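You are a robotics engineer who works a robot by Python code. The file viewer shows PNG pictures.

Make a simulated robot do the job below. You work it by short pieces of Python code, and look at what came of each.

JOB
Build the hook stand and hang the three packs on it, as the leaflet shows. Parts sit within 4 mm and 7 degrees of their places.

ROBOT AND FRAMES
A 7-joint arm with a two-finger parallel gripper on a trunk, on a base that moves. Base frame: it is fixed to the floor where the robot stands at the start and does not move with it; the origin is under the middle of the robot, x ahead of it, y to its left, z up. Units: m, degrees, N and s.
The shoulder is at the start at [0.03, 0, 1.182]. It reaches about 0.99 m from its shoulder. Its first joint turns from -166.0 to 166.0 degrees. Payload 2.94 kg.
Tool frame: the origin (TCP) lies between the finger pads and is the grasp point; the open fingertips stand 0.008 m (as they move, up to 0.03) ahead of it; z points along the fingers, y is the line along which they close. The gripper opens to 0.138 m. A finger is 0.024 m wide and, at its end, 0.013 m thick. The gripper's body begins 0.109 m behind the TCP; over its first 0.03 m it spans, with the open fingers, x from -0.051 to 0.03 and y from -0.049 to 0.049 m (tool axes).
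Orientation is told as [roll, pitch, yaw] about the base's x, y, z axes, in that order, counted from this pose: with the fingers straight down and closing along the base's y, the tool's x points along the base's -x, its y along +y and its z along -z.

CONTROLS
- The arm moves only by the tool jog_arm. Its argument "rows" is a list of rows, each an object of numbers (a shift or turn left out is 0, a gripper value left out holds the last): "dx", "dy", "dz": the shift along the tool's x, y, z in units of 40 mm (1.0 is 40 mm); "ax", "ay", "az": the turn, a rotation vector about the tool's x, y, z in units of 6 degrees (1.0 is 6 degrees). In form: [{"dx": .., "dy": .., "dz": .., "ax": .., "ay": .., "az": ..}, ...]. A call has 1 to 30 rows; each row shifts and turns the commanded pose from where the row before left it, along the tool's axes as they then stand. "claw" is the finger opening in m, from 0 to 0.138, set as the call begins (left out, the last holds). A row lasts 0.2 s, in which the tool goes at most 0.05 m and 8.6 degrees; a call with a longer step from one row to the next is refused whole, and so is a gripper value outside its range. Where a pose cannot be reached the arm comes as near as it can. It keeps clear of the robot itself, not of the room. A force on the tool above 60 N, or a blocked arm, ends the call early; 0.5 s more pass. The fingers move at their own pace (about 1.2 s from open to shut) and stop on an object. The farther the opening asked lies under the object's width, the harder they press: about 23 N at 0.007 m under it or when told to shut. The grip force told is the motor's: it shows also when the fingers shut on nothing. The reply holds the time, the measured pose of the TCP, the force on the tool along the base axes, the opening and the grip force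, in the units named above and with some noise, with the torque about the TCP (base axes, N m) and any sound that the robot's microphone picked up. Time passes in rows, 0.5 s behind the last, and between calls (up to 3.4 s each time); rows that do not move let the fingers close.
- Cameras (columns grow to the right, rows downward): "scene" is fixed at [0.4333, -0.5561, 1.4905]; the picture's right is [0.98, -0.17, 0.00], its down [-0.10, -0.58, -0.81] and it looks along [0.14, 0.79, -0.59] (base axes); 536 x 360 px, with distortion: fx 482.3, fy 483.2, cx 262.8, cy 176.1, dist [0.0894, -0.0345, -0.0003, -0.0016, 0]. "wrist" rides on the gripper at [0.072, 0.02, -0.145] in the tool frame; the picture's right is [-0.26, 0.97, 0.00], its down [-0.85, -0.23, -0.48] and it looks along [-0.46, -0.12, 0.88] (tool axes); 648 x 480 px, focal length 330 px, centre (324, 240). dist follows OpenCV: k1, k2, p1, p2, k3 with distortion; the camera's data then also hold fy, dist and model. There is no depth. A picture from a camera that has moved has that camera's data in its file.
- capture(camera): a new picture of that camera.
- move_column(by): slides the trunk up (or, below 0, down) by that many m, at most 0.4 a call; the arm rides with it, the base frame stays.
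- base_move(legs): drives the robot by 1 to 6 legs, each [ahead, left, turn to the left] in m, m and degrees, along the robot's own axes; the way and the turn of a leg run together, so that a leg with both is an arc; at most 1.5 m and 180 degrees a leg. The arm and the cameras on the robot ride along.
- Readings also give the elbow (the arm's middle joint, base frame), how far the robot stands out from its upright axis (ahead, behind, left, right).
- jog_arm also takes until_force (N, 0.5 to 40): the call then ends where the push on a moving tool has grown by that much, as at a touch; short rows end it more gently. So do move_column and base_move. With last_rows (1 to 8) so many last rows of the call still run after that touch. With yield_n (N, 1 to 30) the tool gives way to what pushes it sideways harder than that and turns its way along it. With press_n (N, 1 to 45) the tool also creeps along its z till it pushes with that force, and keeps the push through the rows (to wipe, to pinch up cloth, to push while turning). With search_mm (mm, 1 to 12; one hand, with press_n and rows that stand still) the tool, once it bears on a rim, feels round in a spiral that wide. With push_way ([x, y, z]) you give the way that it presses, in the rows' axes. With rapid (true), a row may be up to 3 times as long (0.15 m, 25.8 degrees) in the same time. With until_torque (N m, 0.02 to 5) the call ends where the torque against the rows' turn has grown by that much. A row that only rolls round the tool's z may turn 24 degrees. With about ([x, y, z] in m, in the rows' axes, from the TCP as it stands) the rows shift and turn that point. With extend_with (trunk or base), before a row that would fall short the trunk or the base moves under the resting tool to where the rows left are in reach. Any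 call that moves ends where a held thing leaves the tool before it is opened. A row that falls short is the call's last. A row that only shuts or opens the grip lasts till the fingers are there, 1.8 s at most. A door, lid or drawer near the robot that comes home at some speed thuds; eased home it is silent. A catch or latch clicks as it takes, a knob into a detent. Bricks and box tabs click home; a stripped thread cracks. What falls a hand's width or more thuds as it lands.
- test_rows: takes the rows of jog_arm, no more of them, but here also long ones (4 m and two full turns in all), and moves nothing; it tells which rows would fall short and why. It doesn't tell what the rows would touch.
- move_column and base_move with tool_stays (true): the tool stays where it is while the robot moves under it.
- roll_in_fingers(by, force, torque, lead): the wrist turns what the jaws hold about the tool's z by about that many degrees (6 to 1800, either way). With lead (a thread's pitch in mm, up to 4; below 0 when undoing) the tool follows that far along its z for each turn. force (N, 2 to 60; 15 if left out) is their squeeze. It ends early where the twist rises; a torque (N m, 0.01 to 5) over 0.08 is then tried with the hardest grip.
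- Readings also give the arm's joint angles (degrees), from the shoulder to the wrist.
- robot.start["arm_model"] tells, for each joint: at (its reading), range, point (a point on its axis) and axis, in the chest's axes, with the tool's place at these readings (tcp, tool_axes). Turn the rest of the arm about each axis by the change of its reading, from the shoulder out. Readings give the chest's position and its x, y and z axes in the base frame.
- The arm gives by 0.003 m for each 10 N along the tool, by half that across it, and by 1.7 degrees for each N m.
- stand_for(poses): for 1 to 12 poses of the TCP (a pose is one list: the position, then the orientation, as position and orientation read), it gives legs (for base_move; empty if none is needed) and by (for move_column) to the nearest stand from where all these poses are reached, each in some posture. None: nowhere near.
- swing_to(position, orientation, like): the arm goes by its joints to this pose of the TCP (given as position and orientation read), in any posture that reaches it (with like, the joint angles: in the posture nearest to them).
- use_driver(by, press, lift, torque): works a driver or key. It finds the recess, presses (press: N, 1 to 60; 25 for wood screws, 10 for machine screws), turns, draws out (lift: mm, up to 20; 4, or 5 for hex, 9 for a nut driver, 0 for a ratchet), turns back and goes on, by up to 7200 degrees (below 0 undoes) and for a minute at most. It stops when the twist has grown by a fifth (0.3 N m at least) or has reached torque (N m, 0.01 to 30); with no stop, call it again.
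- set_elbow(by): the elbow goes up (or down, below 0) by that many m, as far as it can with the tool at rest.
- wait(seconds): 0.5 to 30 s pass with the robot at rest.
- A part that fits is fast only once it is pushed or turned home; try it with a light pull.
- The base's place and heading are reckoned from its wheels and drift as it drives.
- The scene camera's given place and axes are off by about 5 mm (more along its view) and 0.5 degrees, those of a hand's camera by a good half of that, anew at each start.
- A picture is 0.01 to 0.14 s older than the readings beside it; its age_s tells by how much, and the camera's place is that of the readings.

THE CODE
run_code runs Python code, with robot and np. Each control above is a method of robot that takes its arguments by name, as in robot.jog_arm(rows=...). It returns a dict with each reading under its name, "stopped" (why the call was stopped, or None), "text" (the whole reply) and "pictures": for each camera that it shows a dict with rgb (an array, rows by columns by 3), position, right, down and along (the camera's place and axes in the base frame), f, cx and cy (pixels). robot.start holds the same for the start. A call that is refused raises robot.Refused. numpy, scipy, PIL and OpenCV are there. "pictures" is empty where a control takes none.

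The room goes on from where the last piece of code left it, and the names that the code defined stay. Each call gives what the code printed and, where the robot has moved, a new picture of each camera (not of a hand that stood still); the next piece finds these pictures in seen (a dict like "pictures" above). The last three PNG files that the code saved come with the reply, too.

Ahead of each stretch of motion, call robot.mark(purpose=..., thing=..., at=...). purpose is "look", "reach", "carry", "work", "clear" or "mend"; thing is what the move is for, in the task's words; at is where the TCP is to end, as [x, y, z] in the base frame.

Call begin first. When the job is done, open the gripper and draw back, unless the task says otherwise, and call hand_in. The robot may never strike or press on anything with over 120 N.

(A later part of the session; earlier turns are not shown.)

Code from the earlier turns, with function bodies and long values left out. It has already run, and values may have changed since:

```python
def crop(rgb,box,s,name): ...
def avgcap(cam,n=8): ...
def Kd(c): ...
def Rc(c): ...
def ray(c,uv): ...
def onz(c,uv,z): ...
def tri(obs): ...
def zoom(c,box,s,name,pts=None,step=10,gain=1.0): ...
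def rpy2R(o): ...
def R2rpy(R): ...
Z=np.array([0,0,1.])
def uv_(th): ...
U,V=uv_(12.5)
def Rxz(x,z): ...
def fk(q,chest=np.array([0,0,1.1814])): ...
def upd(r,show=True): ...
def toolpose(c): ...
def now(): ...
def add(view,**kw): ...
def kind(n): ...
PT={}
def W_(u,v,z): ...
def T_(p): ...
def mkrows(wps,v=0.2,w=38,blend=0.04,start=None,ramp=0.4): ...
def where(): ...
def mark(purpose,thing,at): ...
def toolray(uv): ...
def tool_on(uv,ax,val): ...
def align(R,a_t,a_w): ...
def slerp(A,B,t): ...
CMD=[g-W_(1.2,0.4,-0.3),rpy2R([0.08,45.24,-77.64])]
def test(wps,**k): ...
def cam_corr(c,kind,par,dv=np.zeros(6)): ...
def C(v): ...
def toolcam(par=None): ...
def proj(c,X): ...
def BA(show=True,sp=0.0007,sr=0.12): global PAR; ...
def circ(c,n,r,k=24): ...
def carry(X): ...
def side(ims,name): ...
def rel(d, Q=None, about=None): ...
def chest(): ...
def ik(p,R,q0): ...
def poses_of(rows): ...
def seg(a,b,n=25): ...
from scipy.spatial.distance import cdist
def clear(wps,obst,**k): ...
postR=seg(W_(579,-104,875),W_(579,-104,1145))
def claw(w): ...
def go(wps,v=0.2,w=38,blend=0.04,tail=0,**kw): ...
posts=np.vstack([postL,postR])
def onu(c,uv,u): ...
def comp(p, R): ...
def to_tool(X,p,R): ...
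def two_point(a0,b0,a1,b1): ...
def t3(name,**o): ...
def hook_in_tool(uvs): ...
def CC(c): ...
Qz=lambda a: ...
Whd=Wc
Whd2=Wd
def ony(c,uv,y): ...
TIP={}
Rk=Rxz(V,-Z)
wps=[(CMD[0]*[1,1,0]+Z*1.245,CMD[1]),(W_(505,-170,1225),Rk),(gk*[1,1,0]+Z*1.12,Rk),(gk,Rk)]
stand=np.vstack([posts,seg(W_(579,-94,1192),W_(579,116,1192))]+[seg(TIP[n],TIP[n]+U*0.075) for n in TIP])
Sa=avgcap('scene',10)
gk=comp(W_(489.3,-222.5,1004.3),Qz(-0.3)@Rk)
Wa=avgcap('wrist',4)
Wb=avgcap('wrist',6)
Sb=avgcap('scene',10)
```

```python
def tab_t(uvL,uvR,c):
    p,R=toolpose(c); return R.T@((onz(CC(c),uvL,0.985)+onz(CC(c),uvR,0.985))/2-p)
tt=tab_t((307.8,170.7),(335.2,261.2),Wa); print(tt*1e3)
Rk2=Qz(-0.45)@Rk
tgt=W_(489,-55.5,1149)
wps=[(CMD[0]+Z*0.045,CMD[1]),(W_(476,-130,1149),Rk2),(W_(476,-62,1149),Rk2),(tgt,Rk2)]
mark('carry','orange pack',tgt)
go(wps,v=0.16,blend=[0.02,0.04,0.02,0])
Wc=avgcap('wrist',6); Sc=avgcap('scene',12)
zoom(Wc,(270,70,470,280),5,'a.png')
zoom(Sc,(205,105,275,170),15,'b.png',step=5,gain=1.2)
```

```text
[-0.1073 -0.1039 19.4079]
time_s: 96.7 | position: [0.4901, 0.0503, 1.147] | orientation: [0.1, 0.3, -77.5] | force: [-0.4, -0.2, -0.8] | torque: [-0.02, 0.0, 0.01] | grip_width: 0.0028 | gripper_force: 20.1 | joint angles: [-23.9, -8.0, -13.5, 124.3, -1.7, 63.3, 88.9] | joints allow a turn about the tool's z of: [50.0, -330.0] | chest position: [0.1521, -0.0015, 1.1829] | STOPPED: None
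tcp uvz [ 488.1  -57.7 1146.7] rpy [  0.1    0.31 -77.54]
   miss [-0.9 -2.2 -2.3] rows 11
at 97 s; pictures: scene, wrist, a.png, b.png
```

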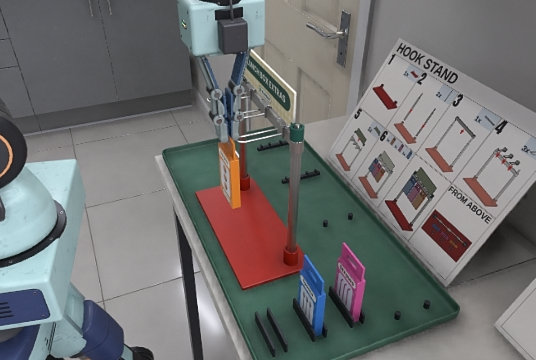

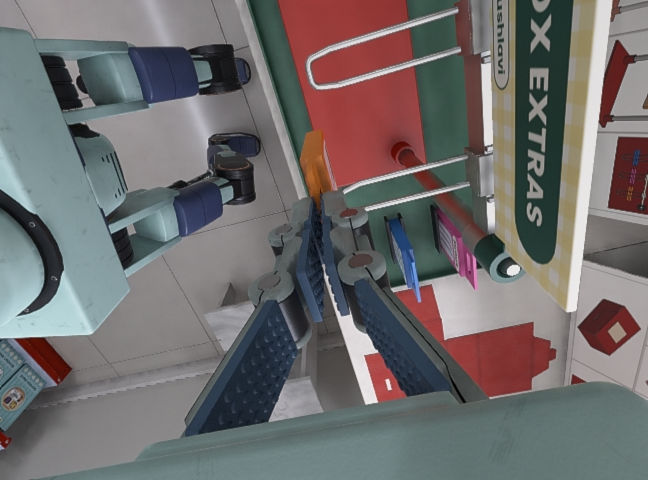

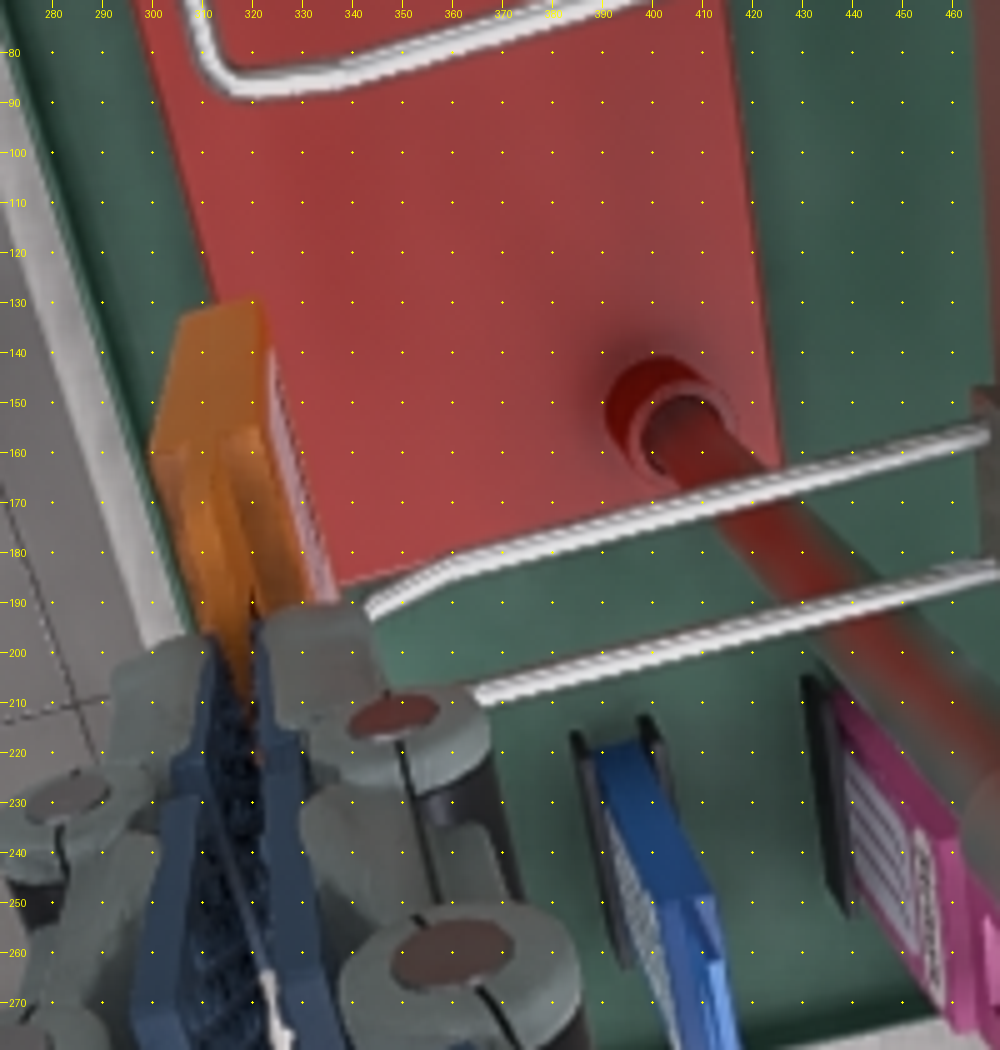

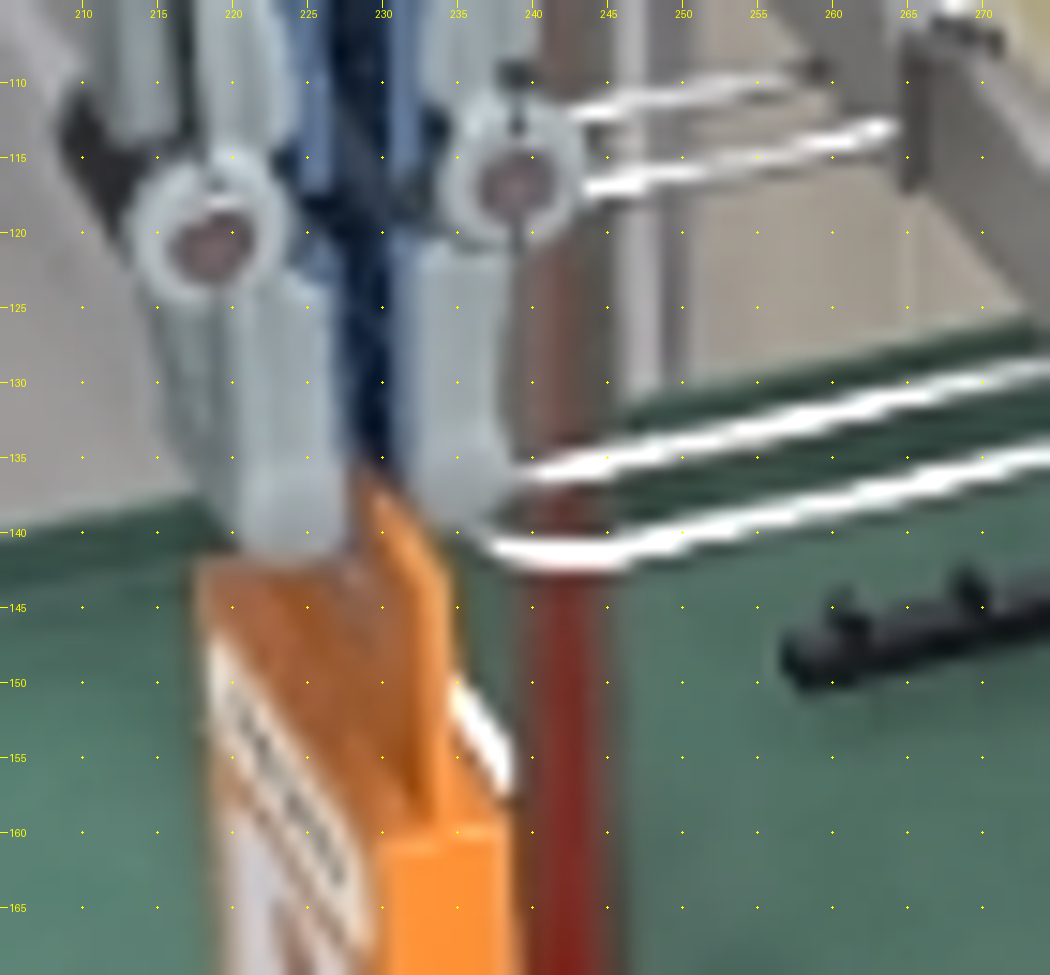

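```python
pc,Rc_=toolpose(Wc); Wor=Wc
for n,a,b in(('bend',(359,184.3),(241.3,136.2)),('rootL',(467,156),(276.6,128.4)),('rootR',(469,183.5),(281.2,133.4)),('tipM',(308.6,73),(220.8,118))):
    X,r_=tri([(CC(Wc),a),(C('S'),b)]); print(n,T_(X),r_)
print('slot centre',T_(pc+Rc_@(tt+[0,0,0.0135])))
print('tab corner pred',proj(C('S'),[pc+Rc_@(tt+[-0.028,0,0]),pc+Rc_@(tt+[-0.028,0,0.028]),pc+Rc_@(tt+[-0.013,-.0017,0.018])]))
```

```text
bend [ 513.   -49.5 1112. ] [[2.5, 0.1], [-0.9, 0.1]]
rootL [ 572.1  -49.2 1111.7] [[0.9, 0.0], [-0.3, 0.1]]
rootR [ 572.4  -65.4 1111.7] [[1.1, 0.0], [-0.3, 0.2]]
tipM [ 501.6   11.4 1114. ] [[3.2, 0.2], [-0.9, -0.0]]
slot centre [ 488.   -57.6 1113.8]
tab corner pred [[232.5463 143.1391]
 [233.2803 159.6075]
 [228.3633 148.7503]]
at 97 s; pictures: none, as the robot has not moved
```

```python
wps=[rel(W_(14,0.3,0.2)),rel(W_(26,0.3,-1.8)),rel(W_(45,0.3,-2.3)),rel(W_(49,0.3,-3.8))]
mark('carry','orange pack',wps[-1][0])
go(wps,v=0.025,blend=0.002,until_force=3)
Wd=avgcap('wrist',6); Sd=avgcap('scene',12)
zoom(Wd,(230,70,430,280),5,'a.png')
zoom(Sd,(225,100,305,170),14,'b.png',step=5,gain=1.2)
```

```text
time_s: 99.6 | position: [0.539, 0.0607, 1.144] | orientation: [0.1, 0.3, -77.5] | force: [-0.1, -0.2, -0.5] | torque: [0.02, 0.0, 0.0] | grip_width: 0.0028 | gripper_force: 20.3 | joint angles: [-23.3, 0.2, -13.9, 116.7, 0.5, 62.9, 86.8] | joints allow a turn about the tool's z of: [80.0, -260.0] | chest position: [0.1521, -0.0015, 1.1829] | STOPPED: None
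tcp uvz [ 537.4  -58.5 1144.1] rpy [  0.1    0.32 -77.76]
   miss [-0.6 -3.3 -1.1] rows 12
at 100 s; pictures: scene, wrist, a.png, b.png
```

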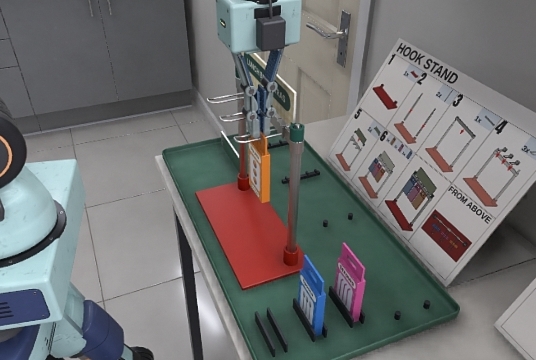

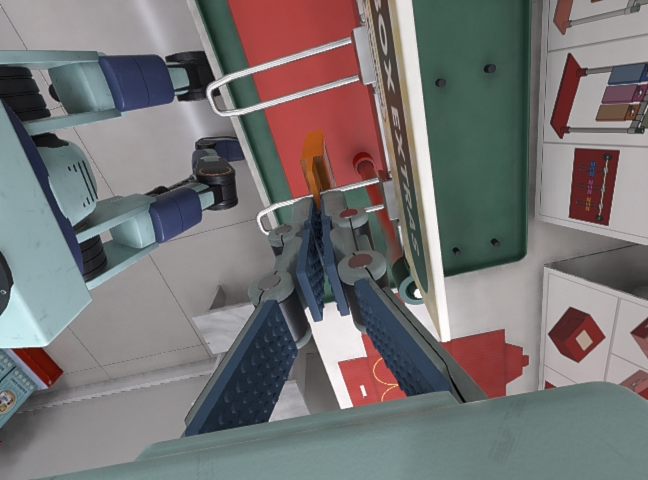

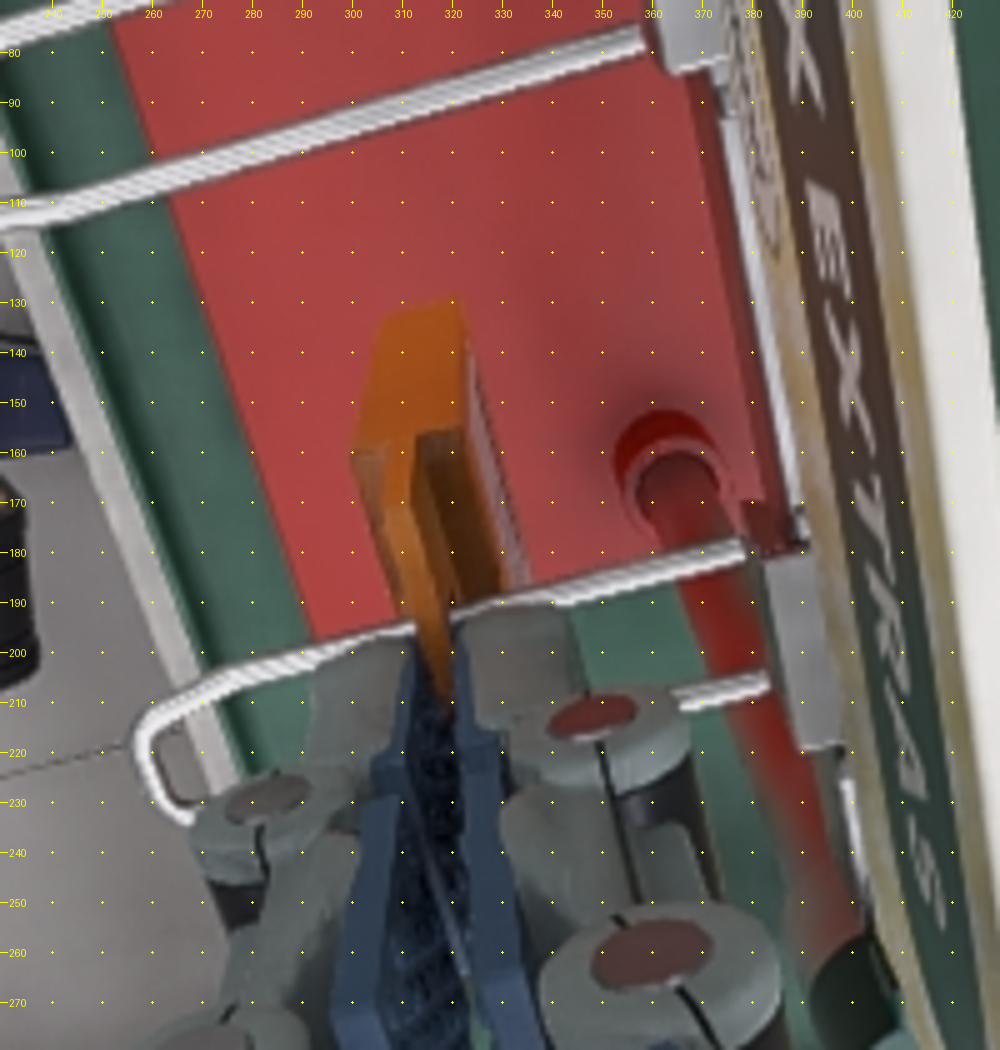

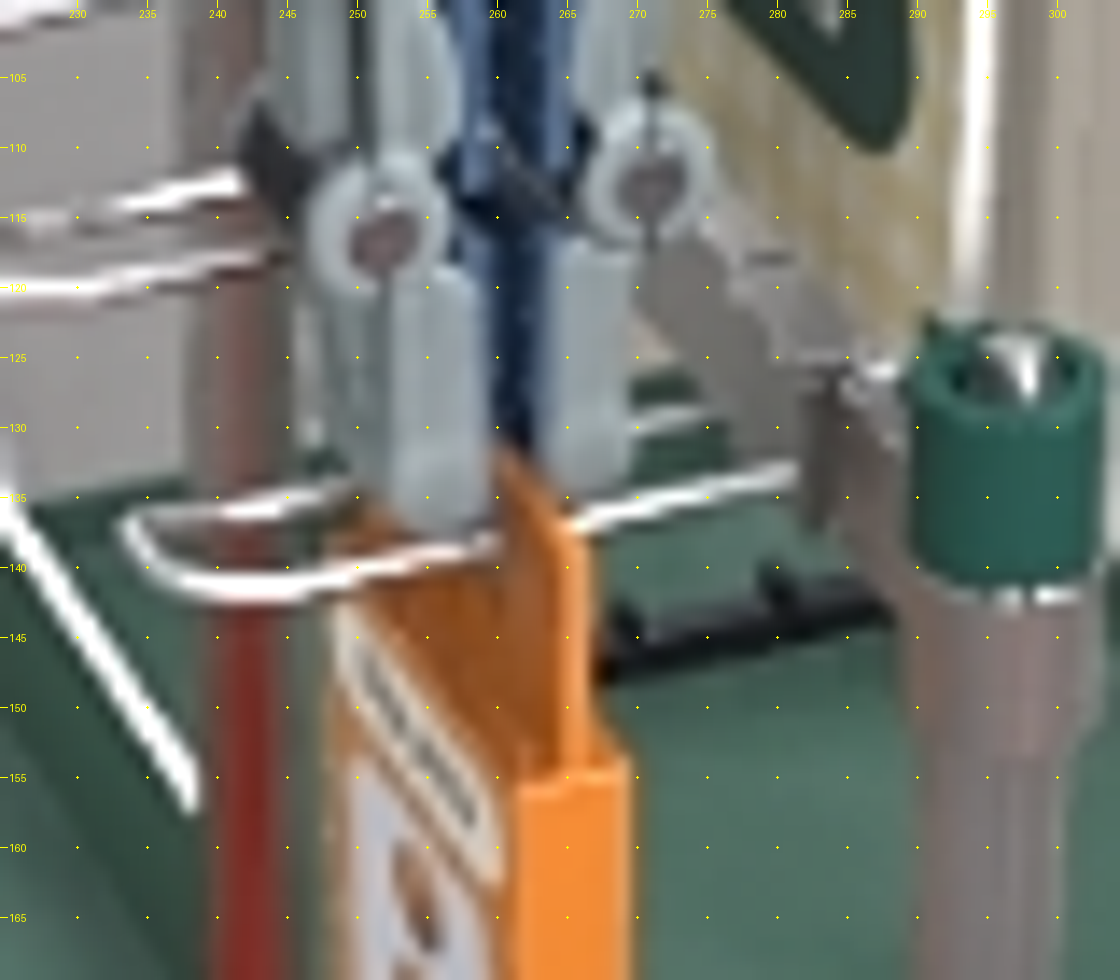

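```python
pd_,Rd_=toolpose(Wd); tabc=pd_+Rd_@tt
print('tab',T_(tabc))
for n,uv,z in(('tip',(260.5,224),1.1143),('rootL',(378.5,179),1.1125),('rootR',(383.3,205.5),1.1125),('clipFL',(382.3,182.3),1.126),('clipFR',(390,219.7),1.126)):
    print(n,T_(onz(CC(Wd),uv,z)-tabc))
```

```text
tab [ 537.3  -58.5 1124.7]
tip [-36.6   2.2 -10.4]
rootL [ 34.6   9.7 -12.2]
rootR [ 34.3  -6.4 -12.2]
clipFL [35.  12.1  1.3]
clipFR [35.1 -9.5  1.3]
at 100 s; pictures: none, as the robot has not moved
```

```python
w=rel(W_(0.8,2.0,-2.0)); mark('carry','orange pack',w[0])
go([w],v=0.02)
mark('clear','orange pack',CMD[0]+Z*0.02)
claw(0.014)
gk=W_(618.5,-225.5,1006.8)
wps=[(CMD[0]+Z*0.03,CMD[1]),(W_(530,-170,1175),Rk2),(W_(590,-240,1150),Rk2),(gk*[1,1,0]+Z*1.07,Rk2),(gk+Z*0.012,Rk2)]
bl=[0.012,0.04,0.04,0.03,0]
hdr=np.vstack([seg(W_(579,-94,z),W_(579,116,z),60) for z in np.linspace(1130,1192,12)]+[postR])
for p,R in poses_of(mkrows(wps,start=tuple(CMD),blend=bl,v=0.16)):
    print(T_(p),'cam',round(1e3*cdist([p+R@[0.078,0.02,-0.155]],hdr).min()),'fing',round(1e3*cdist(seg(p-0.06*R[:,2],p+0.028*R[:,2]),hdr).min()),'body',round(1e3*cdist(seg(p-0.3*R[:,2],p-0.1*R[:,2]),hdr).min()))
```

```text
time_s: 100.3 | position: [0.5391, 0.062, 1.1407] | orientation: [0.2, 0.3, -77.5] | force: [0.8, -0.1, 0.7] | torque: [-0.04, -0.05, 0.0] | grip_width: 0.0028 | gripper_force: 20.1 | joint angles: [-23.5, 0.3, -13.7, 116.9, 0.4, 62.7, 87.2] | joints allow a turn about the tool's z of: [80.0, -260.0] | chest position: [0.152, -0.0015, 1.1829] | STOPPED: None
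tcp uvz [ 538.3  -55.4 1142.7] rpy [  0.16   0.27 -77.57]
   miss [-0.5 -2.2 -0.5] rows 2
time_s: 100.9 | position: [0.5386, 0.0628, 1.141] | orientation: [0.2, 0.3, -77.5] | force: [0.0, -0.2, -0.6] | mean force: [0.14, -0.39, 0.06] | torque: [0.01, 0.0, 0.01] | grip_width: 0.0137 | gripper_force: 0.0 | joint angles: [-23.5, 0.3, -13.7, 116.9, 0.5, 62.6, 87.1] | joints allow a turn about the tool's z of: [80.0, -260.0] | chest position: [0.152, -0.0015, 1.1829] | STOPPED: None
[ 538.8  -53.2 1151.1] cam 116 fing 40 body 72
[ 538.5  -57.1 1171. ] cam 136 fing 41 body 89
[ 536.3  -86.4 1173.7] cam 138 fing 43 body 92
[ 533.9 -118.  1174.2] cam 139 fing 47 body 97
[ 533.2 -149.  1174. ] cam 139 fing 64 body 109
[ 540.7 -176.8 1170.6] cam 135 fing 82 body 120
[ 556.9 -201.4 1163.8] cam 130 fing 100 body 131
[ 576.1 -222.6 1154. ] cam 129 fing 119 body 143
[ 591.9 -233.4 1136.5] cam 122 fing 130 body 147
[ 604.  -232.9 1110.7] cam 106 fing 131 body 142
[ 613.9 -227.8 1081.1] cam 90 fing 129 body 134
[ 618.4 -225.6 1050.4] cam 82 fing 128 body 128
[ 618.5 -225.5 1026.7] cam 81 fing 128 body 128
[ 618.5 -225.5 1018.8] cam 80 fing 128 body 128
at 101 s; pictures: scene, wrist
```

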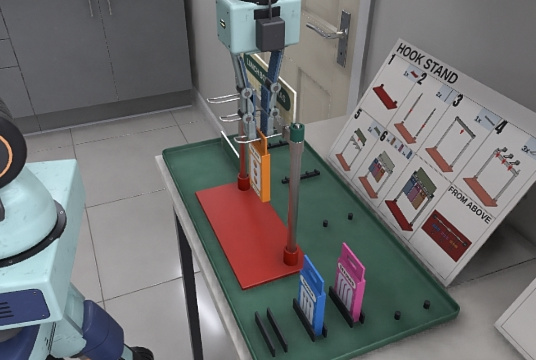

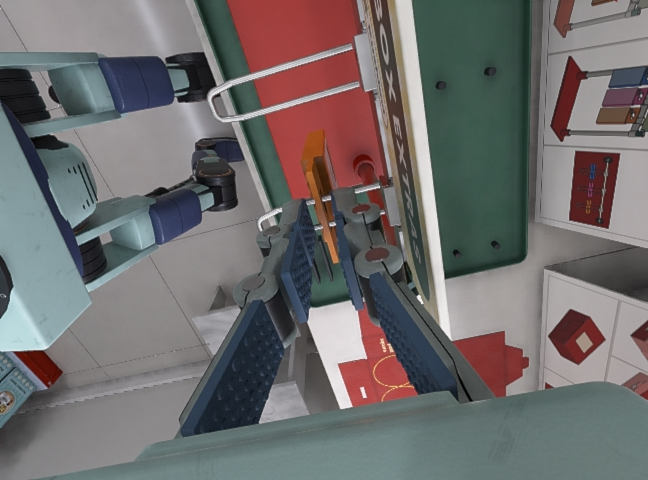

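```python
We=avgcap('wrist',4)
wps=[(CMD[0]+Z*0.03,CMD[1]),(W_(525,-170,1175),Rk2),(W_(590,-240,1150),Rk2),(gk*[1,1,0]+Z*1.07,Rk2),(gk+Z*0.012,Rk2)]
mark('reach','pink pack',wps[-1][0])
go(wps,v=0.18,blend=bl)
Wa=avgcap('wrist',6); Sa=avgcap('scene',10)
side([zoom(We,(250,120,410,280),4,'a.png'),zoom(Wa,(280,140,360,270),6,'a.png')],'a.png')
```

```text
time_s: 103.9 | position: [0.6544, -0.0882, 1.0142] | orientation: [0.1, 0.3, -77.5] | force: [-0.7, 0.5, 0.4] | torque: [0.01, 0.0, 0.03] | grip_width: 0.0137 | gripper_force: 0.0 | joint angles: [-6.1, 28.3, -21.1, 103.8, 13.3, 50.3, 56.3] | joints allow a turn about the tool's z of: [150.0, -290.0] | chest position: [0.1521, -0.0015, 1.1829] | STOPPED: None
tcp uvz [ 617.9 -226.9 1016.1] rpy [  0.1    0.38 -77.55]
   miss [-0.6 -1.4 -2.7] rows 13
at 104 s; pictures: scene, wrist, a.png
```

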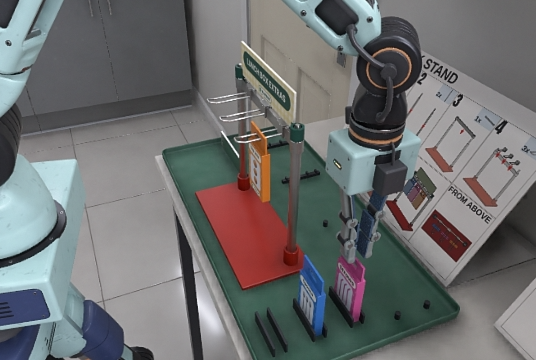

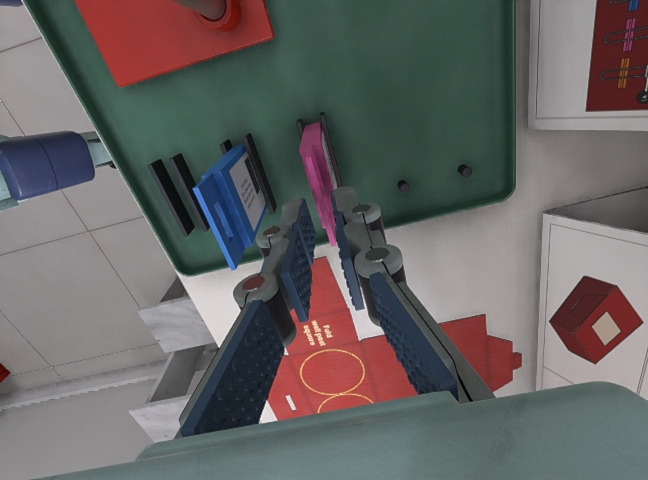

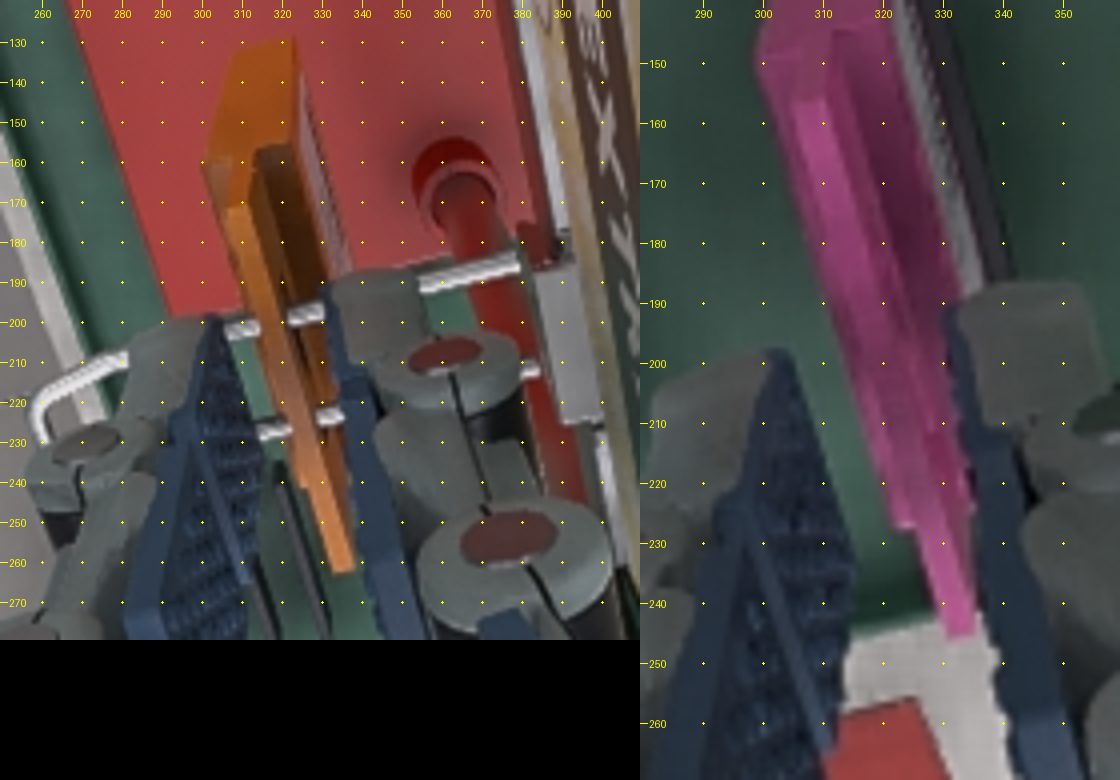

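```python
pa,Ra=toolpose(Wa)
A_,B_=onz(CC(Wa),(307.3,156),0.9855),onz(CC(Wa),(333,245.8),0.9855); print(T_(A_),T_(B_),np.linalg.norm(A_-B_))
d=((A_+B_)/2-pa)*[1,1,0]-V*0.001; print(T_(d))
w=rel(d-Z*0.0112); mark('reach','pink pack',w[0])
go([w],v=0.05)
Wa2=avgcap('wrist',4)
claw(0.0); pg,Rg=where(); Wb=avgcap('wrist',4); Sb=avgcap('scene',10)
side([zoom(Wa2,(280,150,360,290),7,'a.png'),zoom(Wb,(280,150,360,290),7,'a.png')],'a.png')
zoom(Sb,(330,230,380,295),15,'b.png',step=5,gain=1.2)
```

```text
[ 618.4 -194.5  985.5] [ 618.  -250.4  985.5] 0.05581488453474587
[ 0.3  3.5 -0. ]
time_s: 104.9 | position: [0.655, -0.0844, 1.0045] | orientation: [0.2, 0.3, -77.5] | force: [-0.5, -0.2, 0.1] | torque: [0.0, 0.03, -0.01] | grip_width: 0.0137 | gripper_force: 0.1 | joint angles: [-6.2, 29.2, -20.7, 104.3, 13.8, 48.9, 56.3] | joints allow a turn about the tool's z of: [150.0, -290.0] | chest position: [0.1521, -0.0015, 1.1829] | STOPPED: None
tcp uvz [ 619.9 -224.  1005.7] rpy [  0.27   0.28 -77.56]
   miss [ 1.1 -1.9 -1.9] rows 3
time_s: 105.7 | position: [0.655, -0.0844, 1.0044] | orientation: [0.2, 0.3, -77.5] | force: [0.1, 0.8, 0.4] | mean force: [0.06, -0.27, -0.02] | torque: [0.01, -0.01, -0.02] | grip_width: 0.0027 | gripper_force: 20.1 | joint angles: [-6.2, 29.3, -20.7, 104.3, 13.8, 48.9, 56.3] | joints allow a turn about the tool's z of: [150.0, -290.0] | chest position: [0.152, -0.0015, 1.1829] | STOPPED: None
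tcp uvz [ 619.9 -224.  1005.6] rpy [  0.28   0.28 -77.56]
at 106 s; pictures: scene, wrist, a.png, b.png
```

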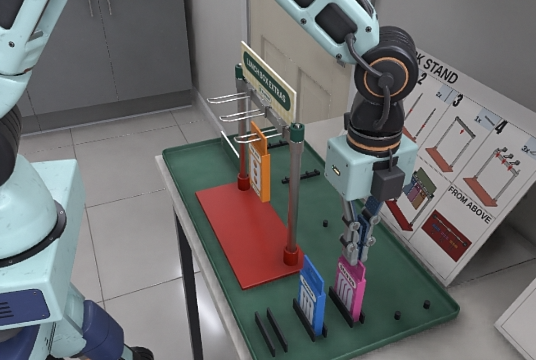

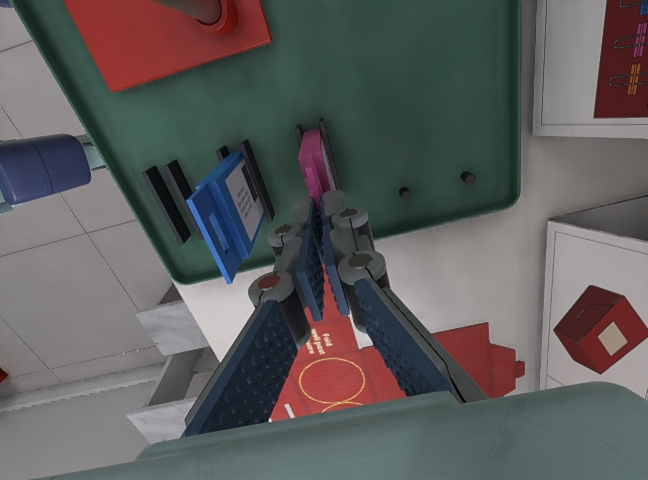

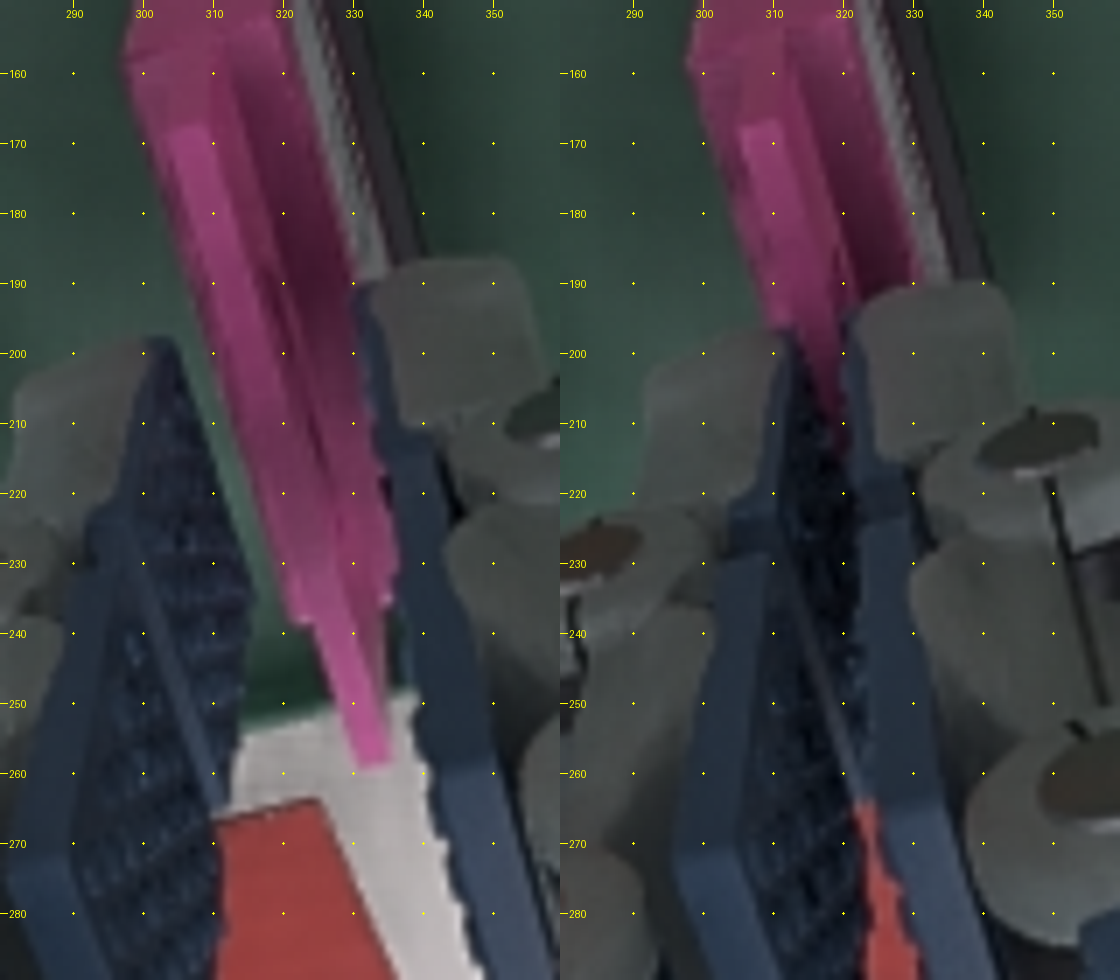

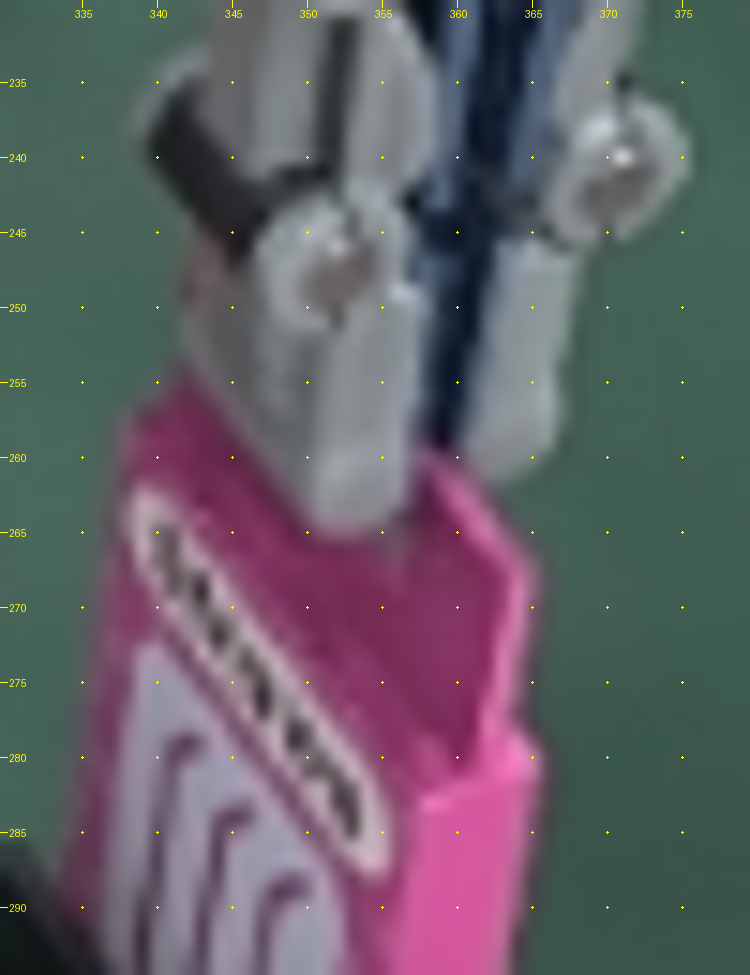

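```python
tt=tab_t((306.3,167.7),(333,259.3),Wa2)*[1,0,1]; tt[2]=0.0198; tt[0]=(tool_on((308,166.8),2,0.0198)[0]-27.9)/1e3; print(tt*1e3)
tgt=W_(489,11.3+2.2,1149.5)-V*tt[0]
wps=[(CMD[0]*[1,1,0]+Z*1.152,CMD[1]),(W_(472,-175,1152),Rk2),(W_(474,3,1149.5),Rk2),(tgt,Rk2)]
bl=[0.025,0.06,0.02,0]
for p,R in poses_of(mkrows(wps,start=tuple(CMD),blend=bl,v=0.17)): print(T_(p),end=' ')
mark('carry','pink pack',tgt)
go(wps,v=0.17,blend=bl)
Wc=avgcap('wrist',6); Sc=avgcap('scene',12)
zoom(Wc,(280,40,490,250),5,'a.png')
zoom(Sc,(190,85,270,150),14,'b.png',step=5,gain=1.2)
```

```text
[ 1.4792 -0.     19.8   ]
[ 618.8 -222.  1015.8] [ 618.8 -222.  1040.5] [ 618.8 -222.  1073.5] [ 618.8 -222.  1106.4] [ 617.4 -221.6 1137.8] [ 599.3 -215.8 1151.8] [ 568.1 -205.8 1152. ] [ 536.8 -195.7 1152. ] [ 507.9 -183.9 1152. ] [ 487.5 -165.9 1151.8] [ 475.8 -141.7 1151.5] [ 472.7 -111.2 1151.1] [ 473.1  -78.3 1150.6] [ 473.5  -45.4 1150.2] [ 473.8  -12.4 1149.7] [ 481.9    7.8 1149.5] [ 489.    12.  1149.5] time_s: 109.5 | position: [0.4753, 0.115, 1.146] | orientation: [0.1, 0.3, -77.5] | force: [0.1, -0.2, 0.0] | torque: [0.0, 0.0, 0.03] | grip_width: 0.0027 | gripper_force: 19.6 | joint angles: [-26.4, -7.4, -4.7, 123.9, -0.3, 63.3, 99.4] | joints allow a turn about the tool's z of: [20.0, -280.0] | chest position: [0.152, -0.0015, 1.1825] | STOPPED: None
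tcp uvz [ 488.4    9.7 1147.4] rpy [  0.16   0.36 -77.57]
   miss [-0.6 -2.3 -2.1] rows 17
at 110 s; pictures: scene, wrist, a.png, b.png
```

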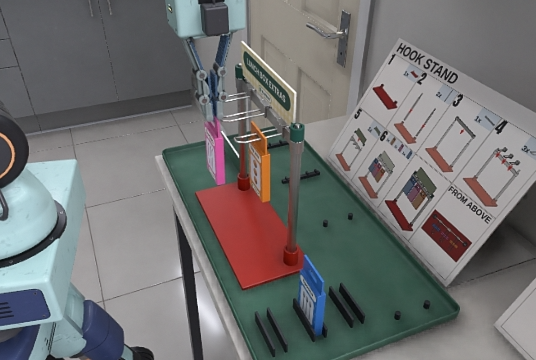

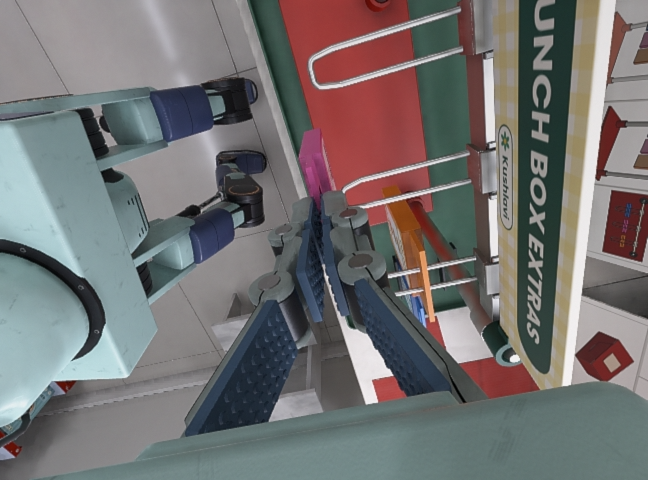

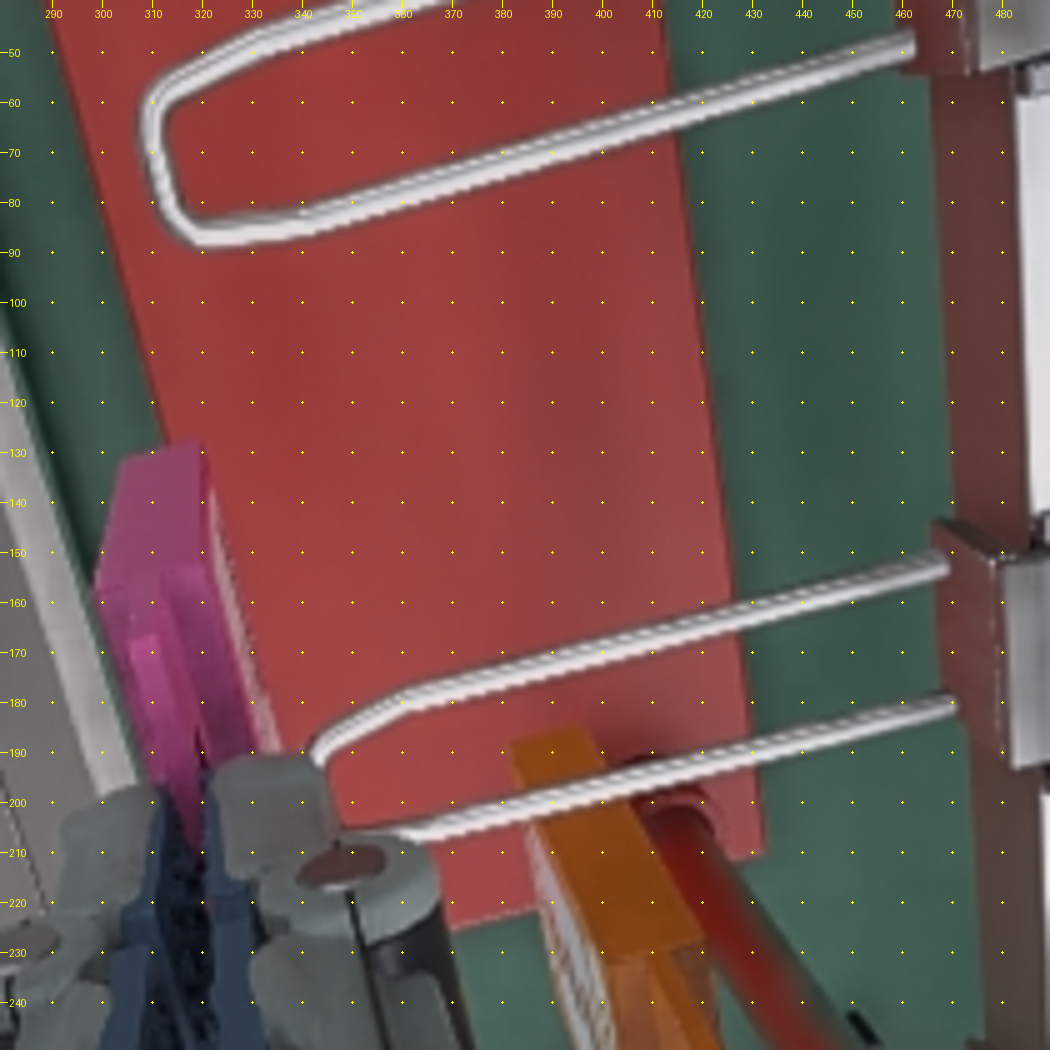

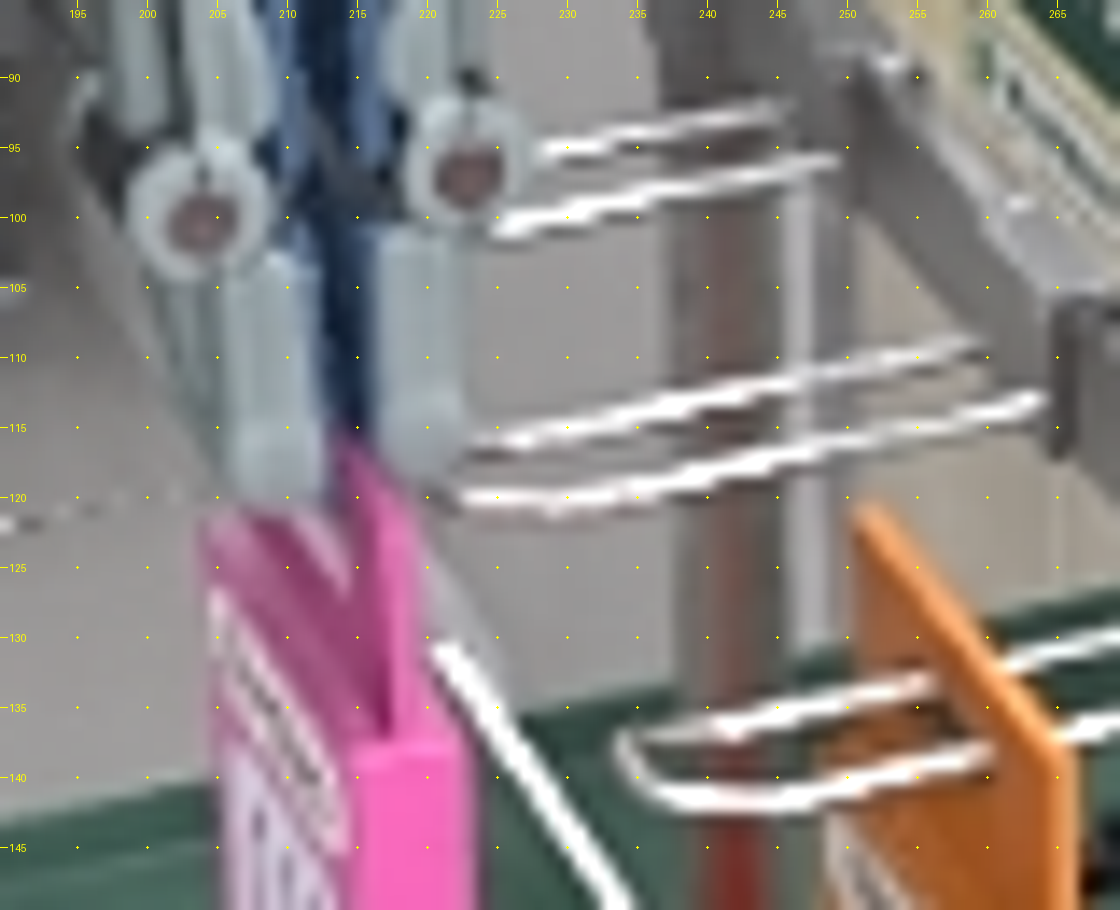

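```python
pc,Rc_=toolpose(Wc); Wpk=Wc; slot=pc+Rc_@(tt+[0,0,0.0135]); print('slot',T_(slot))
rt=[]
for n,a,b in(('rootL',(469,152),(259.8,108.8)),('rootR',(470.5,180.5),(264,112.9)),('tipL',(311,73),(208.2,100))):
    X,r_=tri([(CC(Wc),a),(C('S'),b)]); print(n,T_(X),r_); rt.append(onz(CC(Wc),a,X[2]))
print('pred',proj(C('S'),[pc+Rc_@(tt+[-0.028,0,0]),pc+Rc_@(tt+[-0.028,0,0.028]),pc+Rc_@(tt+[-0.013,-.0017,0.018])]))
dd=T_((rt[0]+rt[1])/2-slot); print(dd)
du=dd[0]+6.5-40; dv=dd[1]
assert abs(dv)<2.5 and 46<du<54
wps=[rel(W_(14,dv,0.2)),rel(W_(26,dv,-1.8)),rel(W_(du-3,dv+0.5,-2.6)),rel(W_(du,dv+0.8,-5.4))]
mark('carry','pink pack',wps[-1][0])
go(wps,v=0.025,blend=0.002,until_force=3)
Wd=avgcap('wrist',6); Sd=avgcap('scene',12)
zoom(Wd,(230,110,430,320),5,'a.png')
zoom(Sd,(210,85,290,155),14,'b.png',step=5,gain=1.2)
```

```text
slot [ 488.5   11.4 1114.1]
rootL [ 573.6   19.8 1111.3] [[-0.3, 0.0], [0.1, -0.1]]
rootR [ 573.6    3.4 1111.8] [[0.6, 0.0], [-0.1, 0.1]]
tipL [ 502.8   78.7 1113.3] [[2.4, 0.1], [-0.7, 0.0]]
pred [[217.1336 120.3384]
 [218.1932 136.2098]
 [213.6835 126.2065]]
[85.   0.3 -2.6]
time_s: 114.2 | position: [0.5258, 0.1271, 1.1422] | orientation: [0.0, 0.4, -77.6] | force: [0.0, 0.2, 0.0] | torque: [0.0, 0.03, 0.01] | grip_width: 0.0027 | gripper_force: 19.4 | joint angles: [-118.2, -8.3, -92.9, 116.1, -8.9, 63.5, 106.8] | joints allow a turn about the tool's z of: [70.0, -330.0] | chest position: [0.1521, -0.0015, 1.1826] | STOPPED: None
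tcp uvz [ 538.8    9.7 1142.4] rpy [  0.11   0.43 -77.46]
   miss [-1.7 -3.4 -1.7] rows 13
at 114 s; pictures: scene, wrist, a.png, b.png
```

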